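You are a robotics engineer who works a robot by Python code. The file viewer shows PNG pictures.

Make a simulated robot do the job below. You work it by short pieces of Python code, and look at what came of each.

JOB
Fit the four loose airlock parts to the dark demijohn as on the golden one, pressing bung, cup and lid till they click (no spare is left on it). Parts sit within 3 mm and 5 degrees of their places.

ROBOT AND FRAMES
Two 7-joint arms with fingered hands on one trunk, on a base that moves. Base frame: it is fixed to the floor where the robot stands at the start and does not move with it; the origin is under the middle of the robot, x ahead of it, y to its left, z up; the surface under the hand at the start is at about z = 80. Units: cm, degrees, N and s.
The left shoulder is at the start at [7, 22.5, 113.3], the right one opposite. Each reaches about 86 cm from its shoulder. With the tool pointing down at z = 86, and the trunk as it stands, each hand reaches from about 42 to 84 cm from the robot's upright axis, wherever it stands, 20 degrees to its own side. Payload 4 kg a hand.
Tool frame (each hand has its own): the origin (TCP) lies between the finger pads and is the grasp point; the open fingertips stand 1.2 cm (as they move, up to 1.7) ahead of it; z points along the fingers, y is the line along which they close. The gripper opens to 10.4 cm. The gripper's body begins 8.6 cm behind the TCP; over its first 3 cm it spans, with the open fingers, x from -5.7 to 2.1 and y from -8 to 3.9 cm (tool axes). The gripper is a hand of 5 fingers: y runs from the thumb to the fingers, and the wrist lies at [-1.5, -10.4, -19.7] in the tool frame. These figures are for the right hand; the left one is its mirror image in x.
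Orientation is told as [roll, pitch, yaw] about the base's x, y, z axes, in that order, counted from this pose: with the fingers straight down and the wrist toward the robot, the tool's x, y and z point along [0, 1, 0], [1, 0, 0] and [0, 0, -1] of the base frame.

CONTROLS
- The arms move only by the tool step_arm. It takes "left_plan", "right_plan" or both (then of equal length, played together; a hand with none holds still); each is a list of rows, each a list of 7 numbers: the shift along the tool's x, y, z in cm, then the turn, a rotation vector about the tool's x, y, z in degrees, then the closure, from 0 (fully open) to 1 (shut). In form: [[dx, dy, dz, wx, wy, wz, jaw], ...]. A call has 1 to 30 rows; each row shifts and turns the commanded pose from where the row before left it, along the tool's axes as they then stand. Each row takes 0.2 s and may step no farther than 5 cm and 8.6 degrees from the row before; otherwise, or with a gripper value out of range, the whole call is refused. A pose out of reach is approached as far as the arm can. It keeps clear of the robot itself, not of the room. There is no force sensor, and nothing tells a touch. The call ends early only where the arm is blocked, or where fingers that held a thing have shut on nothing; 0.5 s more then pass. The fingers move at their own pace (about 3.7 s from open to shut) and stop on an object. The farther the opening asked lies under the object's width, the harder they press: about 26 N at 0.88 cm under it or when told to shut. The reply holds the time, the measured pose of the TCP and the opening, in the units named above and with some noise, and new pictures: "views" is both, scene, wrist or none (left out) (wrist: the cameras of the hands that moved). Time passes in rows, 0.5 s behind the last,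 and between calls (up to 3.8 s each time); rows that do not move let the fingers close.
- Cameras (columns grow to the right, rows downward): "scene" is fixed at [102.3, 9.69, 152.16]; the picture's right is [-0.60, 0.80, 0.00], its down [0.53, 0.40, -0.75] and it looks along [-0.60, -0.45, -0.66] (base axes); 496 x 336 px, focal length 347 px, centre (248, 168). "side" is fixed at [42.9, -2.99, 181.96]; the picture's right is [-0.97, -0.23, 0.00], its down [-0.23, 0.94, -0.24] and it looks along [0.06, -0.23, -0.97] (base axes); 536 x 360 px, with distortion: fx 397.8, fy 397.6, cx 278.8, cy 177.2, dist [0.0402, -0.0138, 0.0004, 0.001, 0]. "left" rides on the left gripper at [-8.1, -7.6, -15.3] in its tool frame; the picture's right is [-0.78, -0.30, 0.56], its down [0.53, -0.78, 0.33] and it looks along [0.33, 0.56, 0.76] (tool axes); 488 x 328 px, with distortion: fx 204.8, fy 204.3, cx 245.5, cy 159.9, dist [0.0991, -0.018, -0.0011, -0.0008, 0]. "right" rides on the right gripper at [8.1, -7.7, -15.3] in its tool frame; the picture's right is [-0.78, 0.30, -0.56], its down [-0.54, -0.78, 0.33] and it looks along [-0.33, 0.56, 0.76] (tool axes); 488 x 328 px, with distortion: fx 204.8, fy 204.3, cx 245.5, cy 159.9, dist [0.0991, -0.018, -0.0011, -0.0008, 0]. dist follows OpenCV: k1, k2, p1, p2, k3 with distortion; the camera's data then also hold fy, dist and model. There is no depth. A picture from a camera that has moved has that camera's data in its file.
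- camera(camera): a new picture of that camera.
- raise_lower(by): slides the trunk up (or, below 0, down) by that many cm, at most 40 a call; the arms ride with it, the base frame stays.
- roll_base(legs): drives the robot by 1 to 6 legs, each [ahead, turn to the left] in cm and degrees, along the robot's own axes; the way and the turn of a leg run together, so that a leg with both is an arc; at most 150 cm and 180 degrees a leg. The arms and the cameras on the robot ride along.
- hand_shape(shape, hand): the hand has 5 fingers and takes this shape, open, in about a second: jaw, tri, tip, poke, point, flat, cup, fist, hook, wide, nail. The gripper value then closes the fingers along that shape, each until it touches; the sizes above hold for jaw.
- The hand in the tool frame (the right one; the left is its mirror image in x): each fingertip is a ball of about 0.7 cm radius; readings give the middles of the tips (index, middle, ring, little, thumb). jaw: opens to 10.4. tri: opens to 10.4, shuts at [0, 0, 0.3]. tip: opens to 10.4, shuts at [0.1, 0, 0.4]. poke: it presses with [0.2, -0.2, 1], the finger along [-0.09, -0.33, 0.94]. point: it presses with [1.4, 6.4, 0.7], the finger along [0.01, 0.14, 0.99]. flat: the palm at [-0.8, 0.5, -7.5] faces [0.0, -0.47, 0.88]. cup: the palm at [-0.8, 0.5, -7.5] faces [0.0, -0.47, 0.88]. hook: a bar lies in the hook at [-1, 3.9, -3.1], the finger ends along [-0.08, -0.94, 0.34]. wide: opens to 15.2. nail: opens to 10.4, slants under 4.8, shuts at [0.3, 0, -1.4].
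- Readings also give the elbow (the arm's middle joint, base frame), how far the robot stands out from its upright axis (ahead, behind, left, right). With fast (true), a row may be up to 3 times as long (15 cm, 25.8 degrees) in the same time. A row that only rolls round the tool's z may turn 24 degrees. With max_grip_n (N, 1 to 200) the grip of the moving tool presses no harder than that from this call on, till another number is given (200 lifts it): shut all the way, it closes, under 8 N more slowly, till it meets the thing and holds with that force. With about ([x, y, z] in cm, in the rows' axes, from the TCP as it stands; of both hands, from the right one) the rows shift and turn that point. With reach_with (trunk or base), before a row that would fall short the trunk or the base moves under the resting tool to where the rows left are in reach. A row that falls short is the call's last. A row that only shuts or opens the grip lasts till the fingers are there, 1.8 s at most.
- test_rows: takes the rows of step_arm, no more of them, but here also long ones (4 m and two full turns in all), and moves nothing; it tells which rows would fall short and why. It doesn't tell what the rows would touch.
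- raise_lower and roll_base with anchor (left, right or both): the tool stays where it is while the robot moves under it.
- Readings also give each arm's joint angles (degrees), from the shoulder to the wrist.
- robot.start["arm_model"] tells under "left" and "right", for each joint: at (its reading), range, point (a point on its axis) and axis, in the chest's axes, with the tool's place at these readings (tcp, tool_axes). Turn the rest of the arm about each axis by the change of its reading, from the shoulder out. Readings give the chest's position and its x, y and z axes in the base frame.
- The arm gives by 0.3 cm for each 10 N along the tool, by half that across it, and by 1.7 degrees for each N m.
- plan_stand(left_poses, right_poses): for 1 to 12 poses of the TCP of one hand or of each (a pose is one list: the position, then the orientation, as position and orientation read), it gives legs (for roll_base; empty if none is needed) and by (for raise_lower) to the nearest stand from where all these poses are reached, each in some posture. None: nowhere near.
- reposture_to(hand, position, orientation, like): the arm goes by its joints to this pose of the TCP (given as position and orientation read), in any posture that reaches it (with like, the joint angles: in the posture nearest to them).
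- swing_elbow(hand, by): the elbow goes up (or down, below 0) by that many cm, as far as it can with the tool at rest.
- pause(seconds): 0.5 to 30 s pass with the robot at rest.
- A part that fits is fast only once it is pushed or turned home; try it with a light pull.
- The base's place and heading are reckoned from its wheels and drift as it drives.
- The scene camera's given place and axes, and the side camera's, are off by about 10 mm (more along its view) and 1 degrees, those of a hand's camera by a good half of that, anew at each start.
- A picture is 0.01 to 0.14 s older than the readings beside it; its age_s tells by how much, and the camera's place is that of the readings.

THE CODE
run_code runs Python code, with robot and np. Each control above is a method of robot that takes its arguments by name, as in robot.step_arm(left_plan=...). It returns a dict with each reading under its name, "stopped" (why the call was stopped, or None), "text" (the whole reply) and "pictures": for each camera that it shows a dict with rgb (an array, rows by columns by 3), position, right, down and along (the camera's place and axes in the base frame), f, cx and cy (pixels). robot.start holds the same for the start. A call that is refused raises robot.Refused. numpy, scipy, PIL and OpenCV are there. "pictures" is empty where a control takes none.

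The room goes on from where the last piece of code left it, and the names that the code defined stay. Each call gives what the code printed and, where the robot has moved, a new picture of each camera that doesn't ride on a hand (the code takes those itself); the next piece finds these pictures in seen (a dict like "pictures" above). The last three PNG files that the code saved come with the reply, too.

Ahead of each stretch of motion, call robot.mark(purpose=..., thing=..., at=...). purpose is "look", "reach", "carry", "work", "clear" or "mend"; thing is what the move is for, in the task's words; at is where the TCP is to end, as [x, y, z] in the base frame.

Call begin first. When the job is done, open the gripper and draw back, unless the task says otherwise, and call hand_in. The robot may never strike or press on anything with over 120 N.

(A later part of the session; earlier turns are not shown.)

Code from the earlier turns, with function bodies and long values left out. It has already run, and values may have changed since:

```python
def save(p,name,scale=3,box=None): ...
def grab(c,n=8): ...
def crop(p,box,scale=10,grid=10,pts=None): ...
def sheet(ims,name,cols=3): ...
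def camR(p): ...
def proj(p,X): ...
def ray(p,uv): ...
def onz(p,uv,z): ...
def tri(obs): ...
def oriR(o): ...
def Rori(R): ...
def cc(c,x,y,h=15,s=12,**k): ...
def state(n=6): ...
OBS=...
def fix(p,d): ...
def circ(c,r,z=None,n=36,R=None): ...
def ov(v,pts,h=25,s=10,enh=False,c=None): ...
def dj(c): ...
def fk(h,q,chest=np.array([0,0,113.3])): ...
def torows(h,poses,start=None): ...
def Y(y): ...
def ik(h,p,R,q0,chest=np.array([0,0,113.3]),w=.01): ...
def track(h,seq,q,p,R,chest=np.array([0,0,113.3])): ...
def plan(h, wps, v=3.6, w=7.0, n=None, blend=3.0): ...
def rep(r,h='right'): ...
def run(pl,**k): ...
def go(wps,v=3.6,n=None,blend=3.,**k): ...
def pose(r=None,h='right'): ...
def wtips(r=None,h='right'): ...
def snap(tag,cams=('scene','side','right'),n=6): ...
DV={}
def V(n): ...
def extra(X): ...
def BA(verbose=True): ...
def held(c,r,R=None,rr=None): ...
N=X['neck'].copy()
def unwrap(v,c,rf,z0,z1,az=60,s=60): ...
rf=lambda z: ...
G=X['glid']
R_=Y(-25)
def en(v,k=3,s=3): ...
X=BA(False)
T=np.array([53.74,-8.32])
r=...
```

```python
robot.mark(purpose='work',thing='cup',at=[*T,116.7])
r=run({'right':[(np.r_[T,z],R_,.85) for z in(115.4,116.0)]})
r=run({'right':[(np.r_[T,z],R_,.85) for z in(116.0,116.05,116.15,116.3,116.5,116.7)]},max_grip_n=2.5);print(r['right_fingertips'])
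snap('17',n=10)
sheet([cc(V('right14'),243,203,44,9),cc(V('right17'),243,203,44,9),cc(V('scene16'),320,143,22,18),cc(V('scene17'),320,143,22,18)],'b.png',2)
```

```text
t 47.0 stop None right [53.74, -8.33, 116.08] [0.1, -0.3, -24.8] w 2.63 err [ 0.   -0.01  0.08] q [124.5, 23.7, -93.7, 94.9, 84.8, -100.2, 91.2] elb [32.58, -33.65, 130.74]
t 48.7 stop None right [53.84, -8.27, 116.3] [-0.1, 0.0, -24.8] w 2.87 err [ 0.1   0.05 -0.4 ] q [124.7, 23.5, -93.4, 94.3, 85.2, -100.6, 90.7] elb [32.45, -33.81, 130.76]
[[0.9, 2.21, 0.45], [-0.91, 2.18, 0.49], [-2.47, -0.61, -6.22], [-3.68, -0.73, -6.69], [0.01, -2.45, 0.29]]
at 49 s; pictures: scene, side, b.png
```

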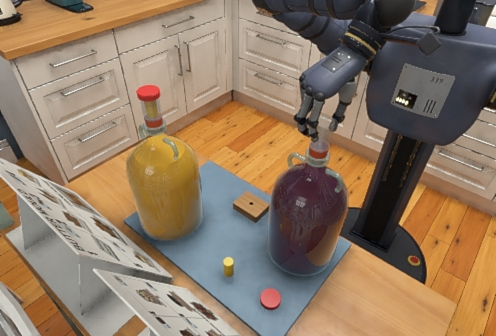

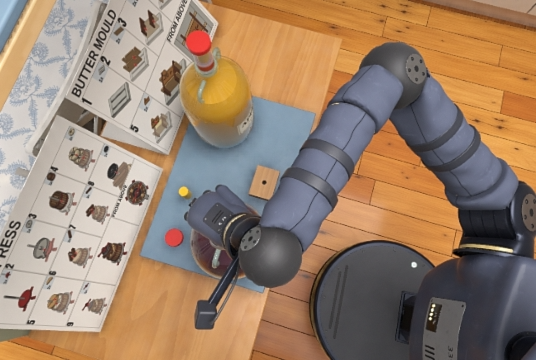

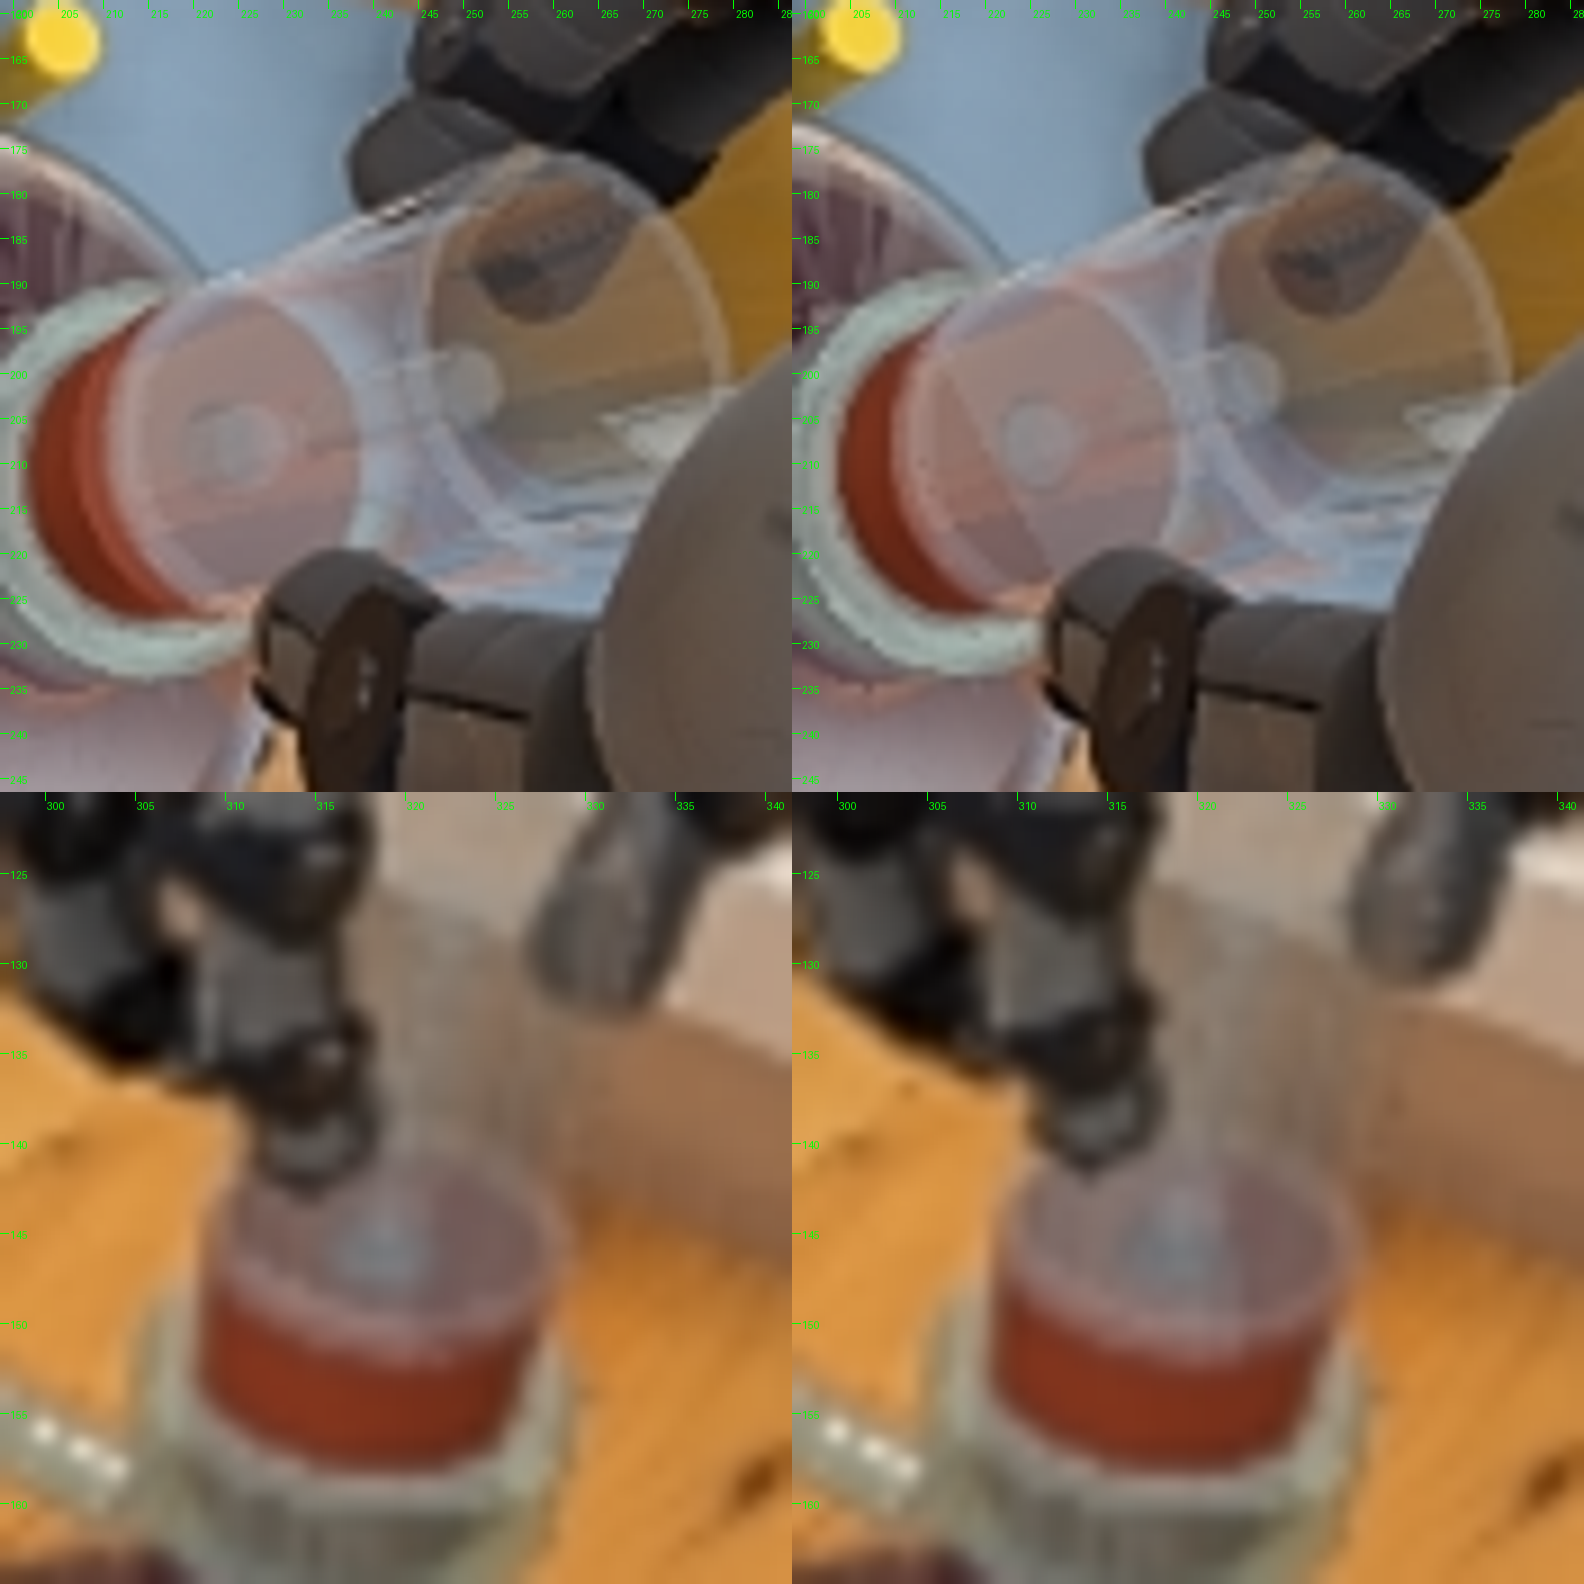

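```python
E=X['bell'].copy();print(E)
robot.mark(purpose='clear',thing='cup',at=[*T,116.3])
r=run({'right':[(np.r_[T,116.3],R_,.8),(np.r_[T,116.3],R_,.5)]},max_grip_n=10)
wp=[((*T,121.8),R_,.5),((61,-15,121),Y(20),.52),((68,-18,112),Y(58),.55),((E[0],E[1],102),Y(58),.58),((E[0],E[1],88),Y(58),.58)]
pl=plan('right',wp,blend=1.5);print(len(pl))
tx=robot.test_rows(right_plan=torows('right',pl))['text'];print(tx)
def jugd(p,c,top):
    rr=np.linalg.norm(p[:2]-c[:2]);zs=np.arange(81,top,.25)
    R=np.interp(zs,[81,98,101,104,108,109,111,top],[8.2,8.2,7.8,6.3,6.2,2.3,2.3,2.2])
    return np.min(np.hypot(np.maximum(rr-R,0),p[2]-zs))
BODY=[((8.5,-8.4,-16.3),2.3),((-1.5,-10.4,-19.7),3.8),((-1.5,-6,-14),3.6),((-2.5,-1,-9),3.4),((-4.3,2,-6),1.5),((0,2,-8),2.4),((0,-4,-6),2),((0,4,-3),1.8),((0,3.3,.4),.9),((0,-3.3,.4),.9)]
def clear(pl):
    for nm,c in(('dark',N),('gold',G)):
        print(nm,[round(min(jugd(p+R@np.array(b),c,118.6) for p,R,_ in pl)-rad,1) for b,rad in BODY])
clear(pl)
for p,R,_ in pl[:8]:print(p.round(1),Rori(R).round())
```

```text
[ 69.46497752 -17.96675959  85.52250876]
t 50.4 stop None right [53.7, -8.38, 116.32] [0.0, -0.1, -24.8] w 5.21 err [-0.04 -0.06  0.02] q [124.5, 23.7, -93.4, 94.6, 85.0, -100.5, 90.8] elb [32.45, -33.96, 130.89]
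23
every row is in reach
right fingertips at the last pose, as now bent (base frame): [[70.5, -14.7, 87.6], [72.0, -15.5, 87.6], [71.3, -19.8, 93.6], [72.1, -20.6, 94.2], [67.6, -20.9, 87.7]]
dark [np.float64(3.8), np.float64(12.3), np.float64(9.4), np.float64(4.6), np.float64(4.0), np.float64(4.5), np.float64(3.2), np.float64(0.9), np.float64(0.3), np.float64(0.1)]
gold [np.float64(11.3), np.float64(2.5), np.float64(5.0), np.float64(9.1), np.float64(13.5), np.float64(13.7), np.float64(8.6), np.float64(16.2), np.float64(16.5), np.float64(10.4)]
[ 53.7  -8.3 117.4] [  0.   0. -25.]
[ 53.8  -8.3 119.7] [  0.   0. -25.]
[ 54.2  -8.8 121.6] [  0.   0. -22.]
[ 55.3  -9.7 121.6] [  0.   0. -16.]
[ 56.3 -10.7 121.5] [ 0.  0. -9.]
[ 57.4 -11.7 121.4] [ 0.  0. -2.]
[ 58.5 -12.7 121.3] [0. 0. 4.]
[ 59.6 -13.7 121.2] [ 0.  0. 11.]
at 50 s; pictures: scene, side
```

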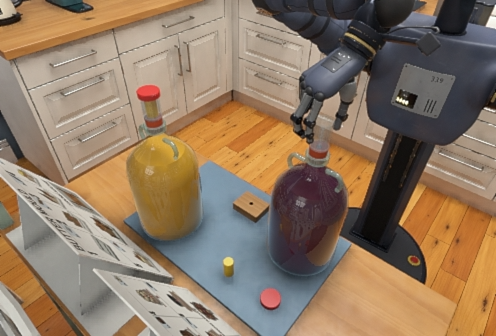

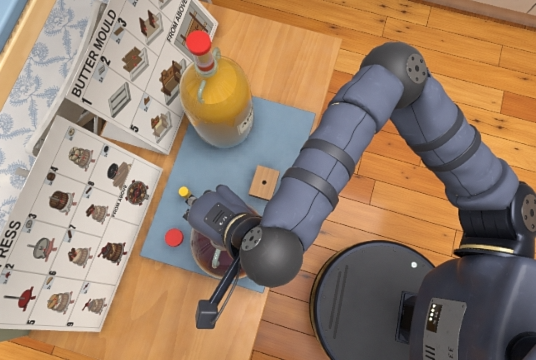

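```python
robot.mark(purpose='reach',thing='yellow bell',at=[E[0],E[1],88])
r=run({'right':pl});print(r['right_fingertips'])
snap('18')
ep=[circ(E,1.17),circ(E,1.17,81.0)]
save(V('right18'),'a.png',2)
sheet([ov('right18',ep,30,12),ov('scene18',ep+[wtips()[[0,1,4]]],30,12)],'b.png',2)
B=X['bung3'];hc=[circ(B,1.8),circ(B+[0,0,5.65],1.8),circ(B+[0,0,4.25],.4,n=12)]
sheet([ov('side18',hc,24,15,1.5),ov('scene18',hc,24,15,1.5)],'c.png',2)
```

```text
t 55.5 stop None right [69.42, -18.09, 88.02] [0.2, 0.2, 58.1] w 4.25 err [-0.04 -0.12  0.02] q [80.1, 31.0, -79.8, 54.4, 104.0, -60.0, -42.0] elb [36.11, -37.76, 108.68]
[[0.81, 2.94, 0.39], [-0.96, 2.88, 0.34], [-2.44, -0.66, -5.47], [-3.65, -0.79, -6.12], [0.04, -2.99, 0.41]]
at 55 s; pictures: scene, side, a.png, b.png, c.png
```

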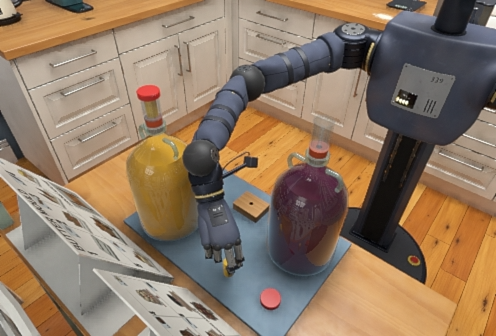

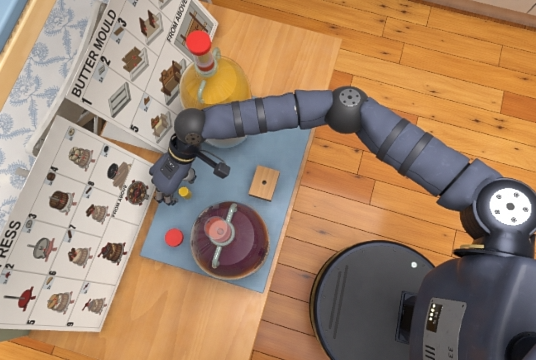

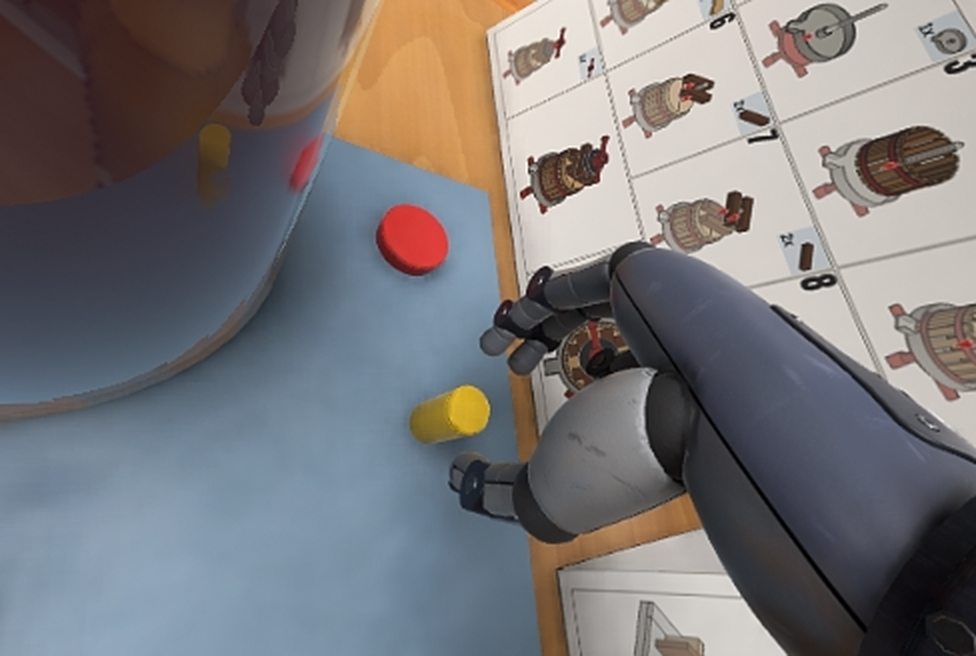

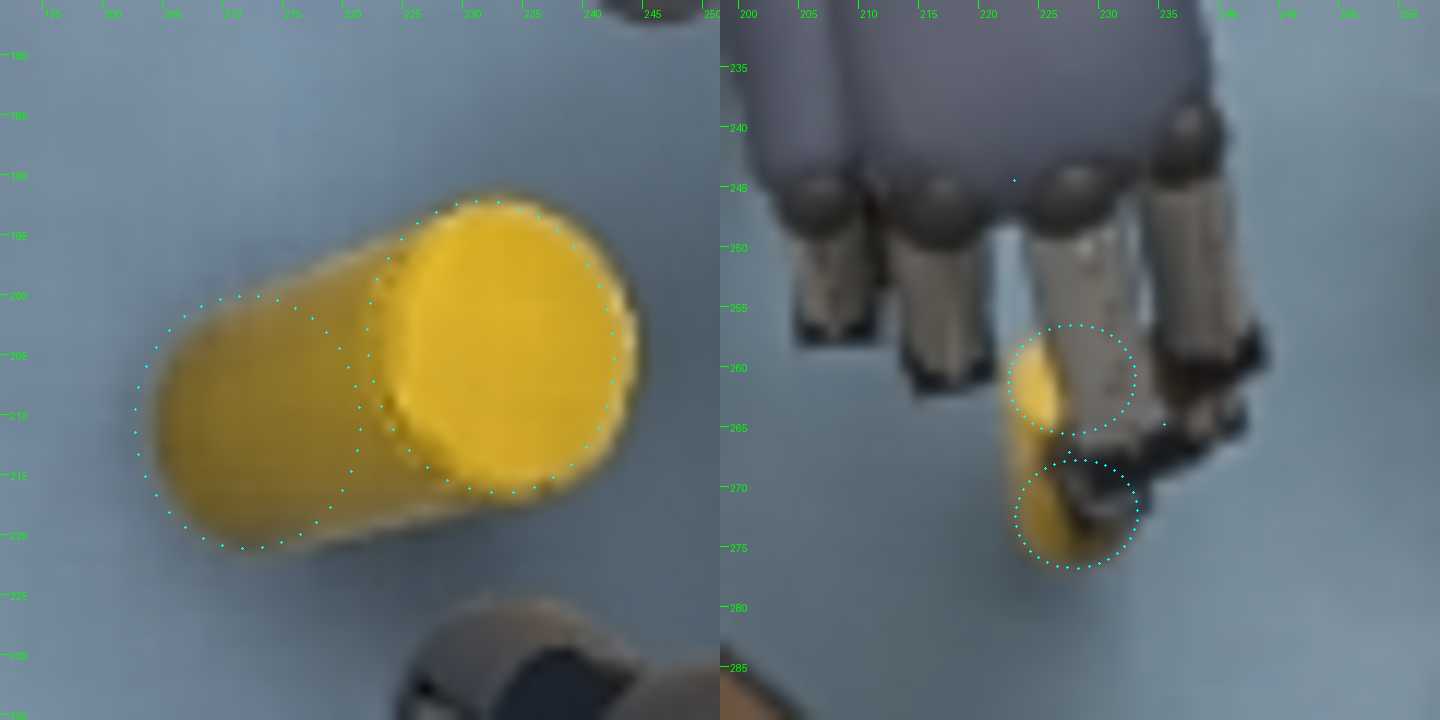

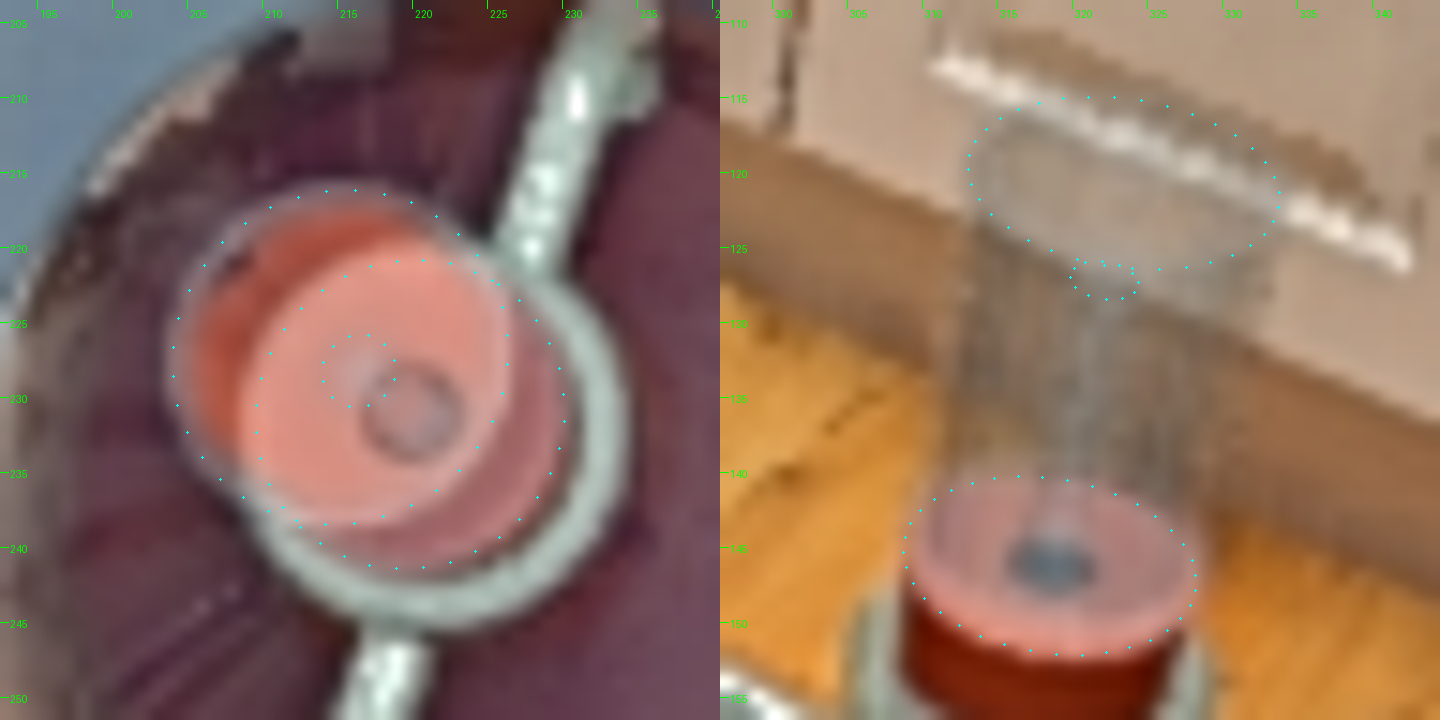

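```python
OBS['bell']['right18']=(233.7,204.2);OBS['mB']['right18']=(244.0,95.2)
X=BA(False);E=X['bell'].copy();print(E,X['lid'],X['bung3'],X['mB'],DV['right18'].round(2))
g=np.array([E[0],E[1]+.03,E[2]-.17])
robot.mark(purpose='reach',thing='yellow bell',at=list(g))
pl=plan('right',[(g,Y(58),.66)],n=3)+[(g,Y(58),.88),(g,Y(58),.88)]
r=run({'right':pl},max_grip_n=6);print(r['right_fingertips'])
snap('19')
ep=[circ(E,1.17),circ(E,1.17,81.0)]
L=X['lid'];lp=[circ(L,2.15),circ(L,2.15,81.0)]
sheet([ov('right19',ep,30,12),ov('right18',lp,30,12)],'b.png',2);print(proj(V('right18'),L))
```

```text
[ 69.49175017 -17.96640618  85.52953812] [69.50829211 -6.58689618 82.3224846 ] [ 53.73239062  -8.31268151 112.60943276] [76.82370665 -0.51861615 80.97568716] [-0.05  0.   -0.    0.    0.06  0.03]
t 58.2 stop None right [69.45, -17.93, 85.43] [0.1, 0.2, 58.1] w 1.8 err [-0.04  0.01  0.07] q [77.4, 30.3, -79.4, 53.1, 103.4, -58.1, -43.6] elb [36.06, -37.41, 107.07]
[[0.9, 1.41, 0.42], [-0.83, 1.5, 0.38], [-2.53, -0.68, -6.04], [-3.6, -0.74, -6.67], [0.01, -1.74, 0.35]]
[[208.90344178 117.16011067]]
at 58 s; pictures: scene, side, b.png
```

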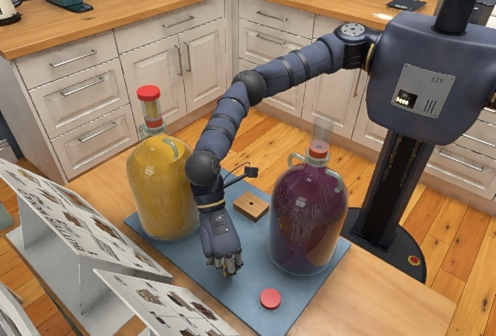

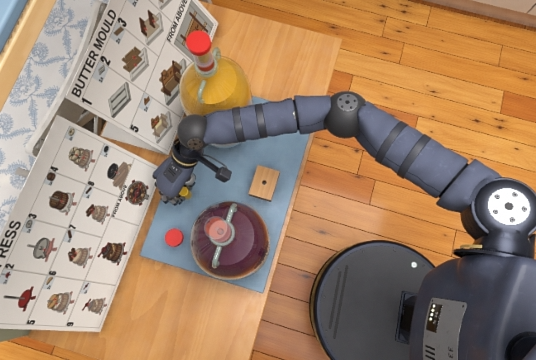

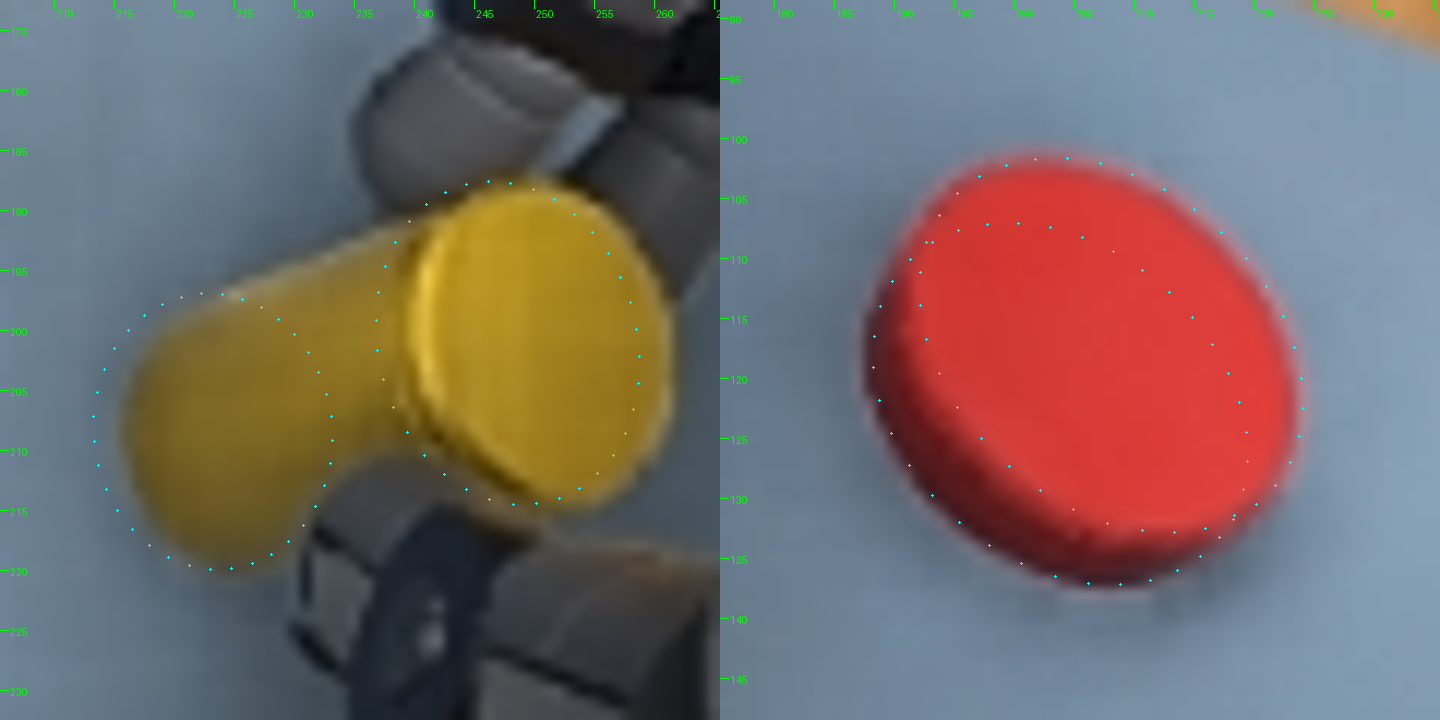

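```python
T=np.array([53.72,-8.28])
wp=[((g[0],g[1],104),Y(58),.88),((66.5,-17,116),Y(62),.88),((59,-12,124.2),Y(72),.88),((*T,124.2),Y(80),.88),((*T,123.3),Y(80),.88)]
pl=plan('right',wp,blend=1.5);print(len(pl));clear(pl)
tx=robot.test_rows(right_plan=torows('right',pl))['text'];print(tx)
if tx.startswith('every'):
    robot.mark(purpose='carry',thing='yellow bell',at=[*T,123.3])
    r=run({'right':pl});print(r['right_fingertips'])
    snap('20',n=8)
    B=X['bung3'];hc=[circ(B,1.8),circ(B+[0,0,5.65],1.8),circ(B+[0,0,4.25],.4,n=12)]
    hb=[held((0,0,-.15),1.17),held((0,0,4.35),1.17)]
    sheet([ov('right20',hc+hb,44,9,1.5),ov('scene20',hc+hb,40,10,1.5)],'b.png',2)
    ov('side20',hc+hb,30,12).save('a.png')
```

```text
17
dark [np.float64(3.1), np.float64(11.7), np.float64(9.2), np.float64(9.4), np.float64(9.6), np.float64(8.1), np.float64(8.7), np.float64(6.2), np.float64(3.7), np.float64(3.6)]
gold [np.float64(11.0), np.float64(2.5), np.float64(4.9), np.float64(9.1), np.float64(13.6), np.float64(13.8), np.float64(8.7), np.float64(16.3), np.float64(16.5), np.float64(10.4)]
every row is in reach
right fingertips at the last pose, as now bent (base frame): [[53.0, -6.7, 122.9], [54.8, -6.9, 122.9], [56.0, -9.4, 129.4], [57.1, -9.7, 130.0], [53.4, -9.9, 123.0]]
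t 62.1 stop None right [53.72, -8.28, 123.22] [0.1, 0.1, 80.2] w 1.65 err [ 0.    0.   -0.08] q [111.7, 27.5, -69.8, 68.5, 118.1, -92.3, -26.6] elb [34.8, -35.88, 125.08]
[[0.9, 1.41, 0.42], [-0.83, 1.5, 0.38], [-2.61, -0.46, -6.43], [-3.67, -0.57, -7.12], [0.01, -1.74, 0.35]]
at 62 s; pictures: scene, side, b.png, a.png
```

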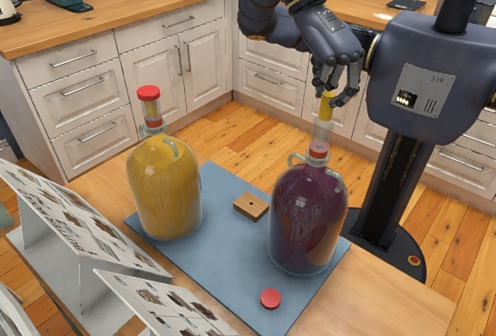

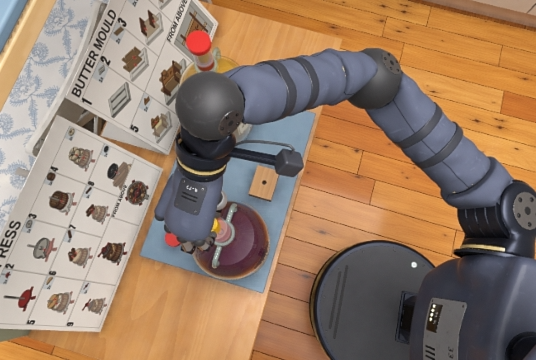

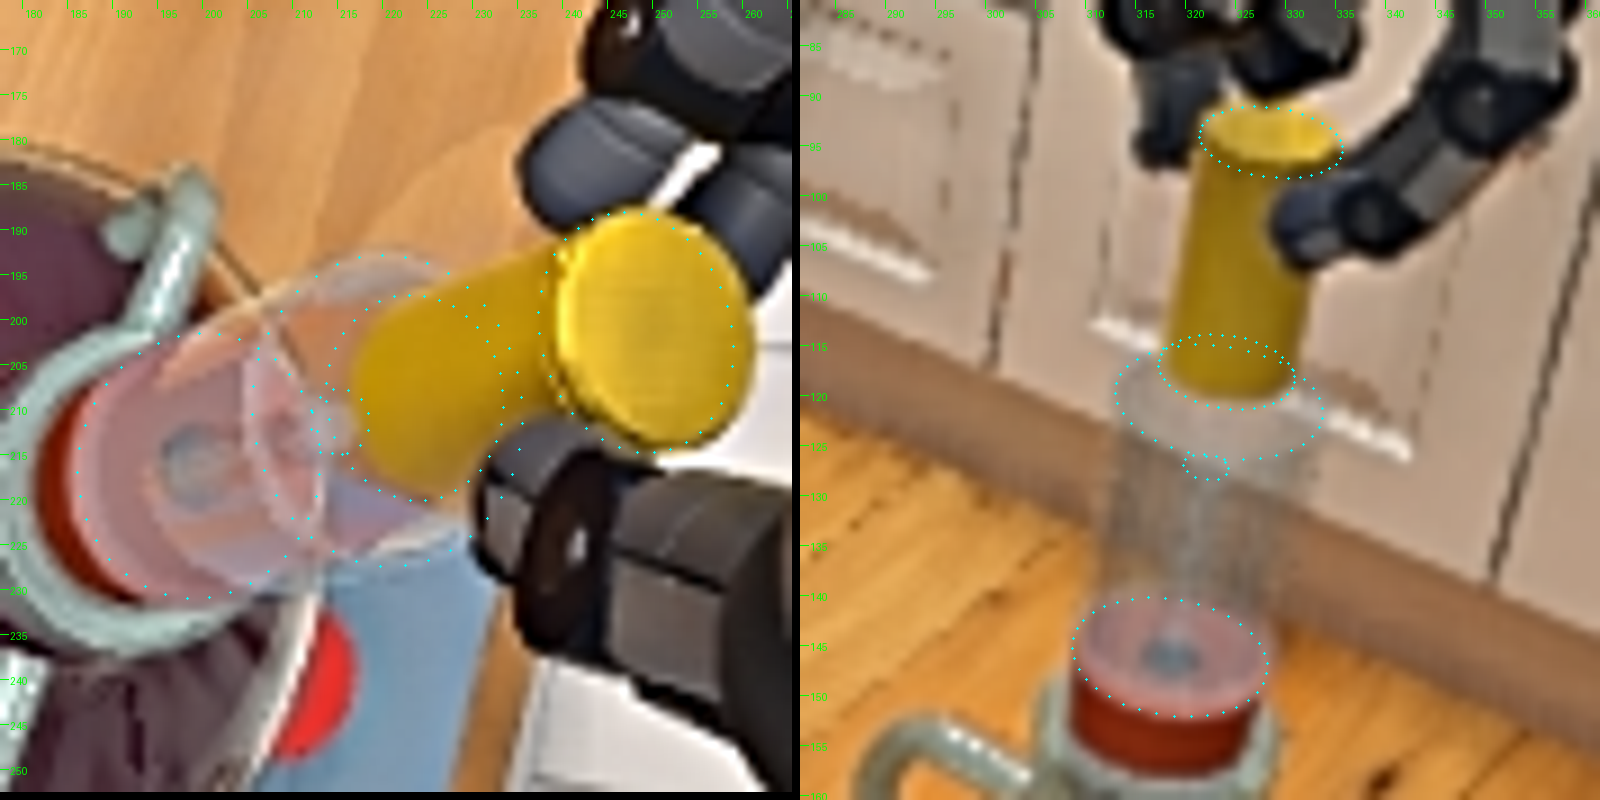

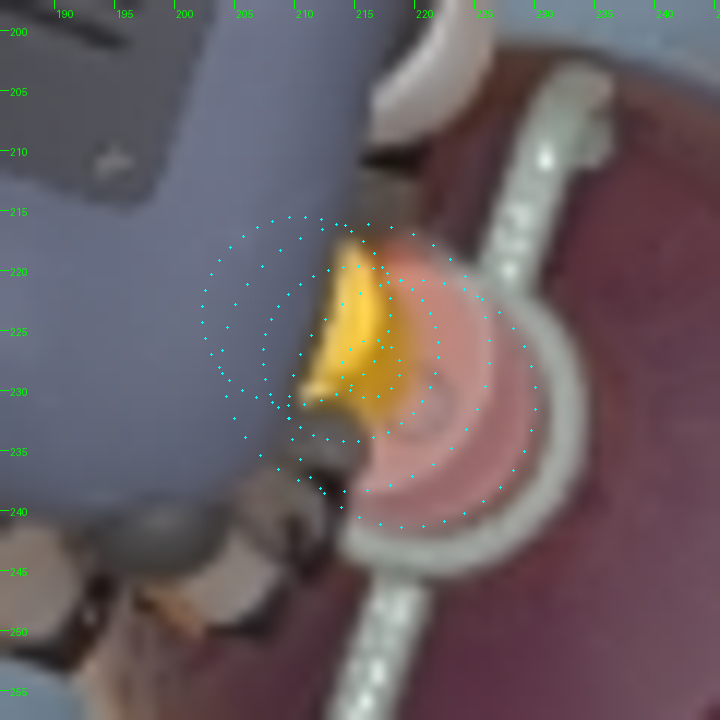

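```python
OBS['bung3']['right20']=(198.7,216.0)
OBS['lid']['right18']=(208.3,117.2)
OBS['tube']={'right20':(213.2,212.2),'scene18':(322.1,127.2),'side18':(216.3,228.2),'right17':(248.7,201.1)}
X=BA(False)
for k in['neck','bung3','tube','lid']:print(k,X[k].round(2),[ (proj(V(v),X[k])[0]-uv).round(1) for v,uv in OBS[k].items()])
bb=tri([(V('right20'),(225.9,207.9)),(V('scene20'),(323.9,117.0))]);bt=tri([(V('right20'),(250.6,201.0)),(V('scene20'),(327.8,93.4))]);print(bb,bt)
B=X['bung3'];hc=[circ(B,1.8),circ(B+[0,0,5.65],1.8),circ(B+[0,0,4.25],.4,n=12)]
hb=[circ(bt[0],1.17),circ(bb[0],1.15)]
sheet([ov('right20',hc+hb,44,9,1.5),ov('scene20',hc+hb,40,10,1.5)],'b.png',2)
```

```text
neck [ 53.64  -8.34 110.91] [array([0.2, 0.1]), array([-0.1, -0.1]), array([0.1, 0. ])]
bung3 [ 53.7   -8.33 112.58] [array([ 0., -0.]), array([-0.1, -0. ]), array([-0.1,  0.1]), array([ 0. , -0.1]), array([-0.1,  0.1]), array([0. , 0.2])]
tube [ 53.69  -8.37 116.75] [array([ 0.1, -0.2]), array([-0.1,  0.2]), array([ 0.2, -0. ]), array([ 0.1, -0. ])]
lid [69.46 -6.61 82.29] [array([-0.2,  0. ]), array([-0.1, -0. ]), array([0.7, 0.3]), array([ 0.1, -0. ]), array([0.1, 0. ])]
(array([ 53.94615246,  -8.2258442 , 119.1225931 ]), [array([0. , 0.5]), array([0.3, 0. ])]) (array([ 53.90629563,  -8.32079631, 123.64600498]), [array([0.1, 0.9]), array([0.5, 0. ])])
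at 62 s; pictures: b.png
```

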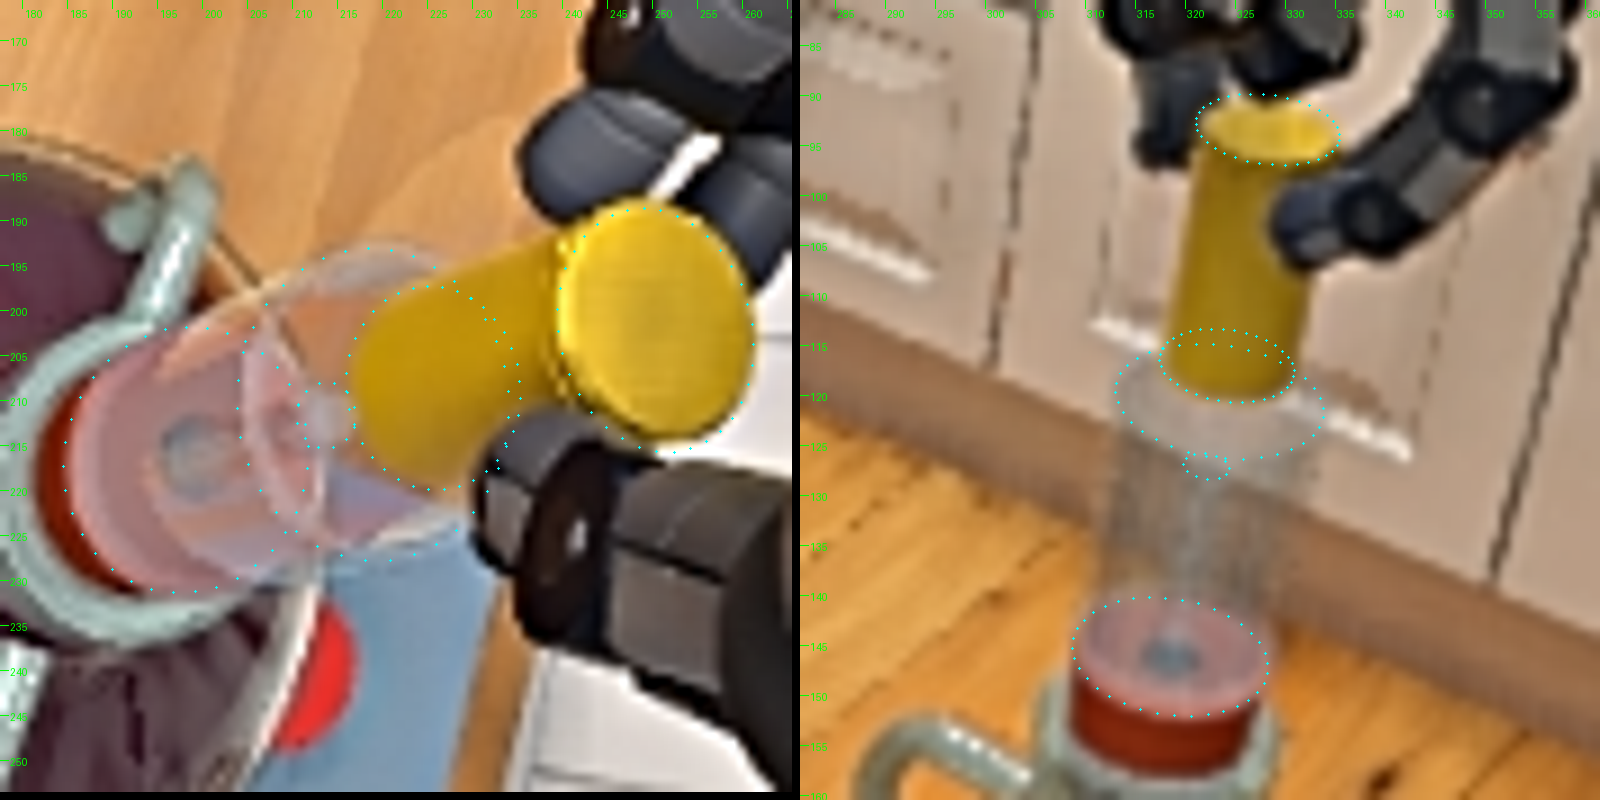

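```python
T=np.array([53.50,-8.37]);R_=Y(80)
robot.mark(purpose='carry',thing='yellow bell',at=[*T,119.5])
r=run({'right':[(np.r_[T,z],R_,.88) for z in(122.8,122.0,121.2,120.5,119.9,119.5)]},max_grip_n=3);print(r['right_fingertips'])
snap('21',n=8)
hb=[circ(B,1.17,119.85),circ(B,1.15,115.32)]
sheet([ov('right21',hc+hb,44,9,1.5),ov('scene21',hc+hb,28,14,1.5)],'b.png',2)
ov('side21',hc+hb,24,15).save('a.png')
```

```text
t 63.6 stop None right [53.56, -8.39, 119.61] [0.1, 0.0, 80.2] w 1.77 err [ 0.06 -0.02  0.11] q [107.5, 30.6, -69.7, 75.1, 116.5, -88.7, -25.6] elb [34.85, -38.1, 122.87]
[[0.85, 1.49, 0.38], [-0.83, 1.5, 0.38], [-2.5, -0.65, -6.09], [-3.58, -0.71, -6.65], [0.09, -1.85, 0.33]]
at 64 s; pictures: scene, side, b.png, a.png
```

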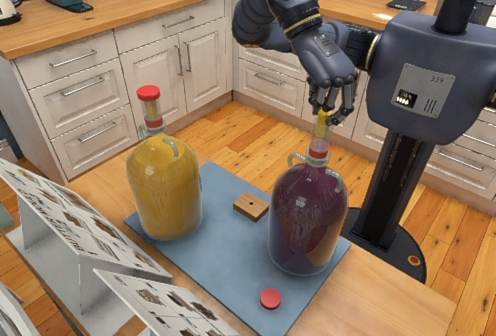

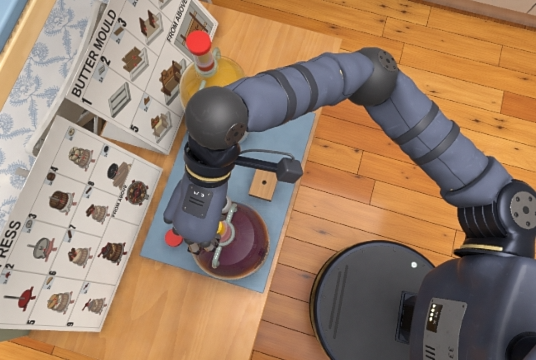

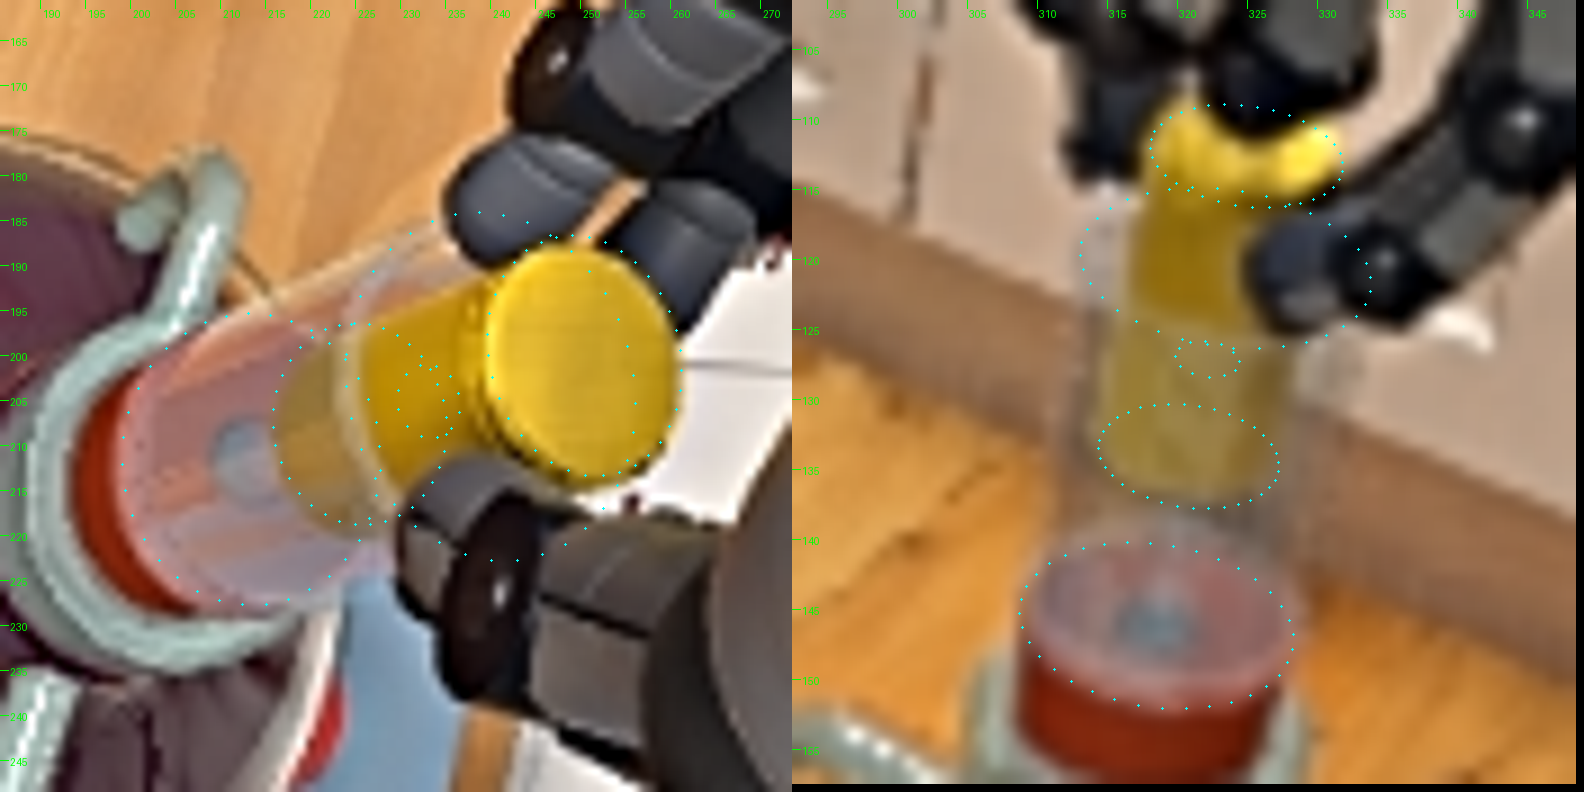

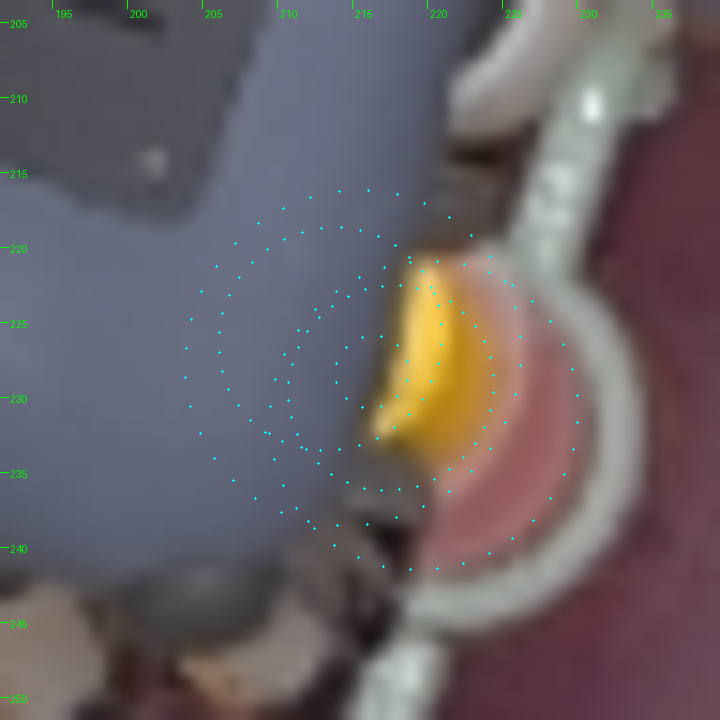

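```python
robot.mark(purpose='clear',thing='yellow bell',at=[*T,119.4])
r=run({'right':[(np.r_[T,119.4],R_,.85),(np.r_[T,119.4],R_,.79),(np.r_[T,119.4],R_,.74),(np.r_[T,119.4],R_,.70)]});print(r['right_fingertips'])
snap('22',n=10)
hb=[circ(B,1.17,117.35),circ(B,1.15,112.83)]
sheet([ov('right22',hc[:2]+hb,36,11),ov('scene22',hc[:2]+hb,28,14),ov('side22',hc[:2]+hb,24,15),ov('scene22',[circ(G,1.8,112.55),circ(G,1.15,112.83)],28,14)],'b.png',2)
```

```text
t 65.5 stop None right [53.6, -8.51, 119.51] [0.0, -0.1, 80.2] w 3.28 err [ 0.1  -0.14  0.11] q [107.3, 30.7, -69.7, 75.3, 116.4, -88.5, -25.6] elb [34.71, -37.82, 123.02]
[[0.86, 2.54, 0.38], [-0.88, 2.45, 0.31], [-2.53, -0.78, -5.7], [-3.74, -0.76, -6.41], [0.11, -2.35, 0.28]]
at 66 s; pictures: scene, side, b.png
```

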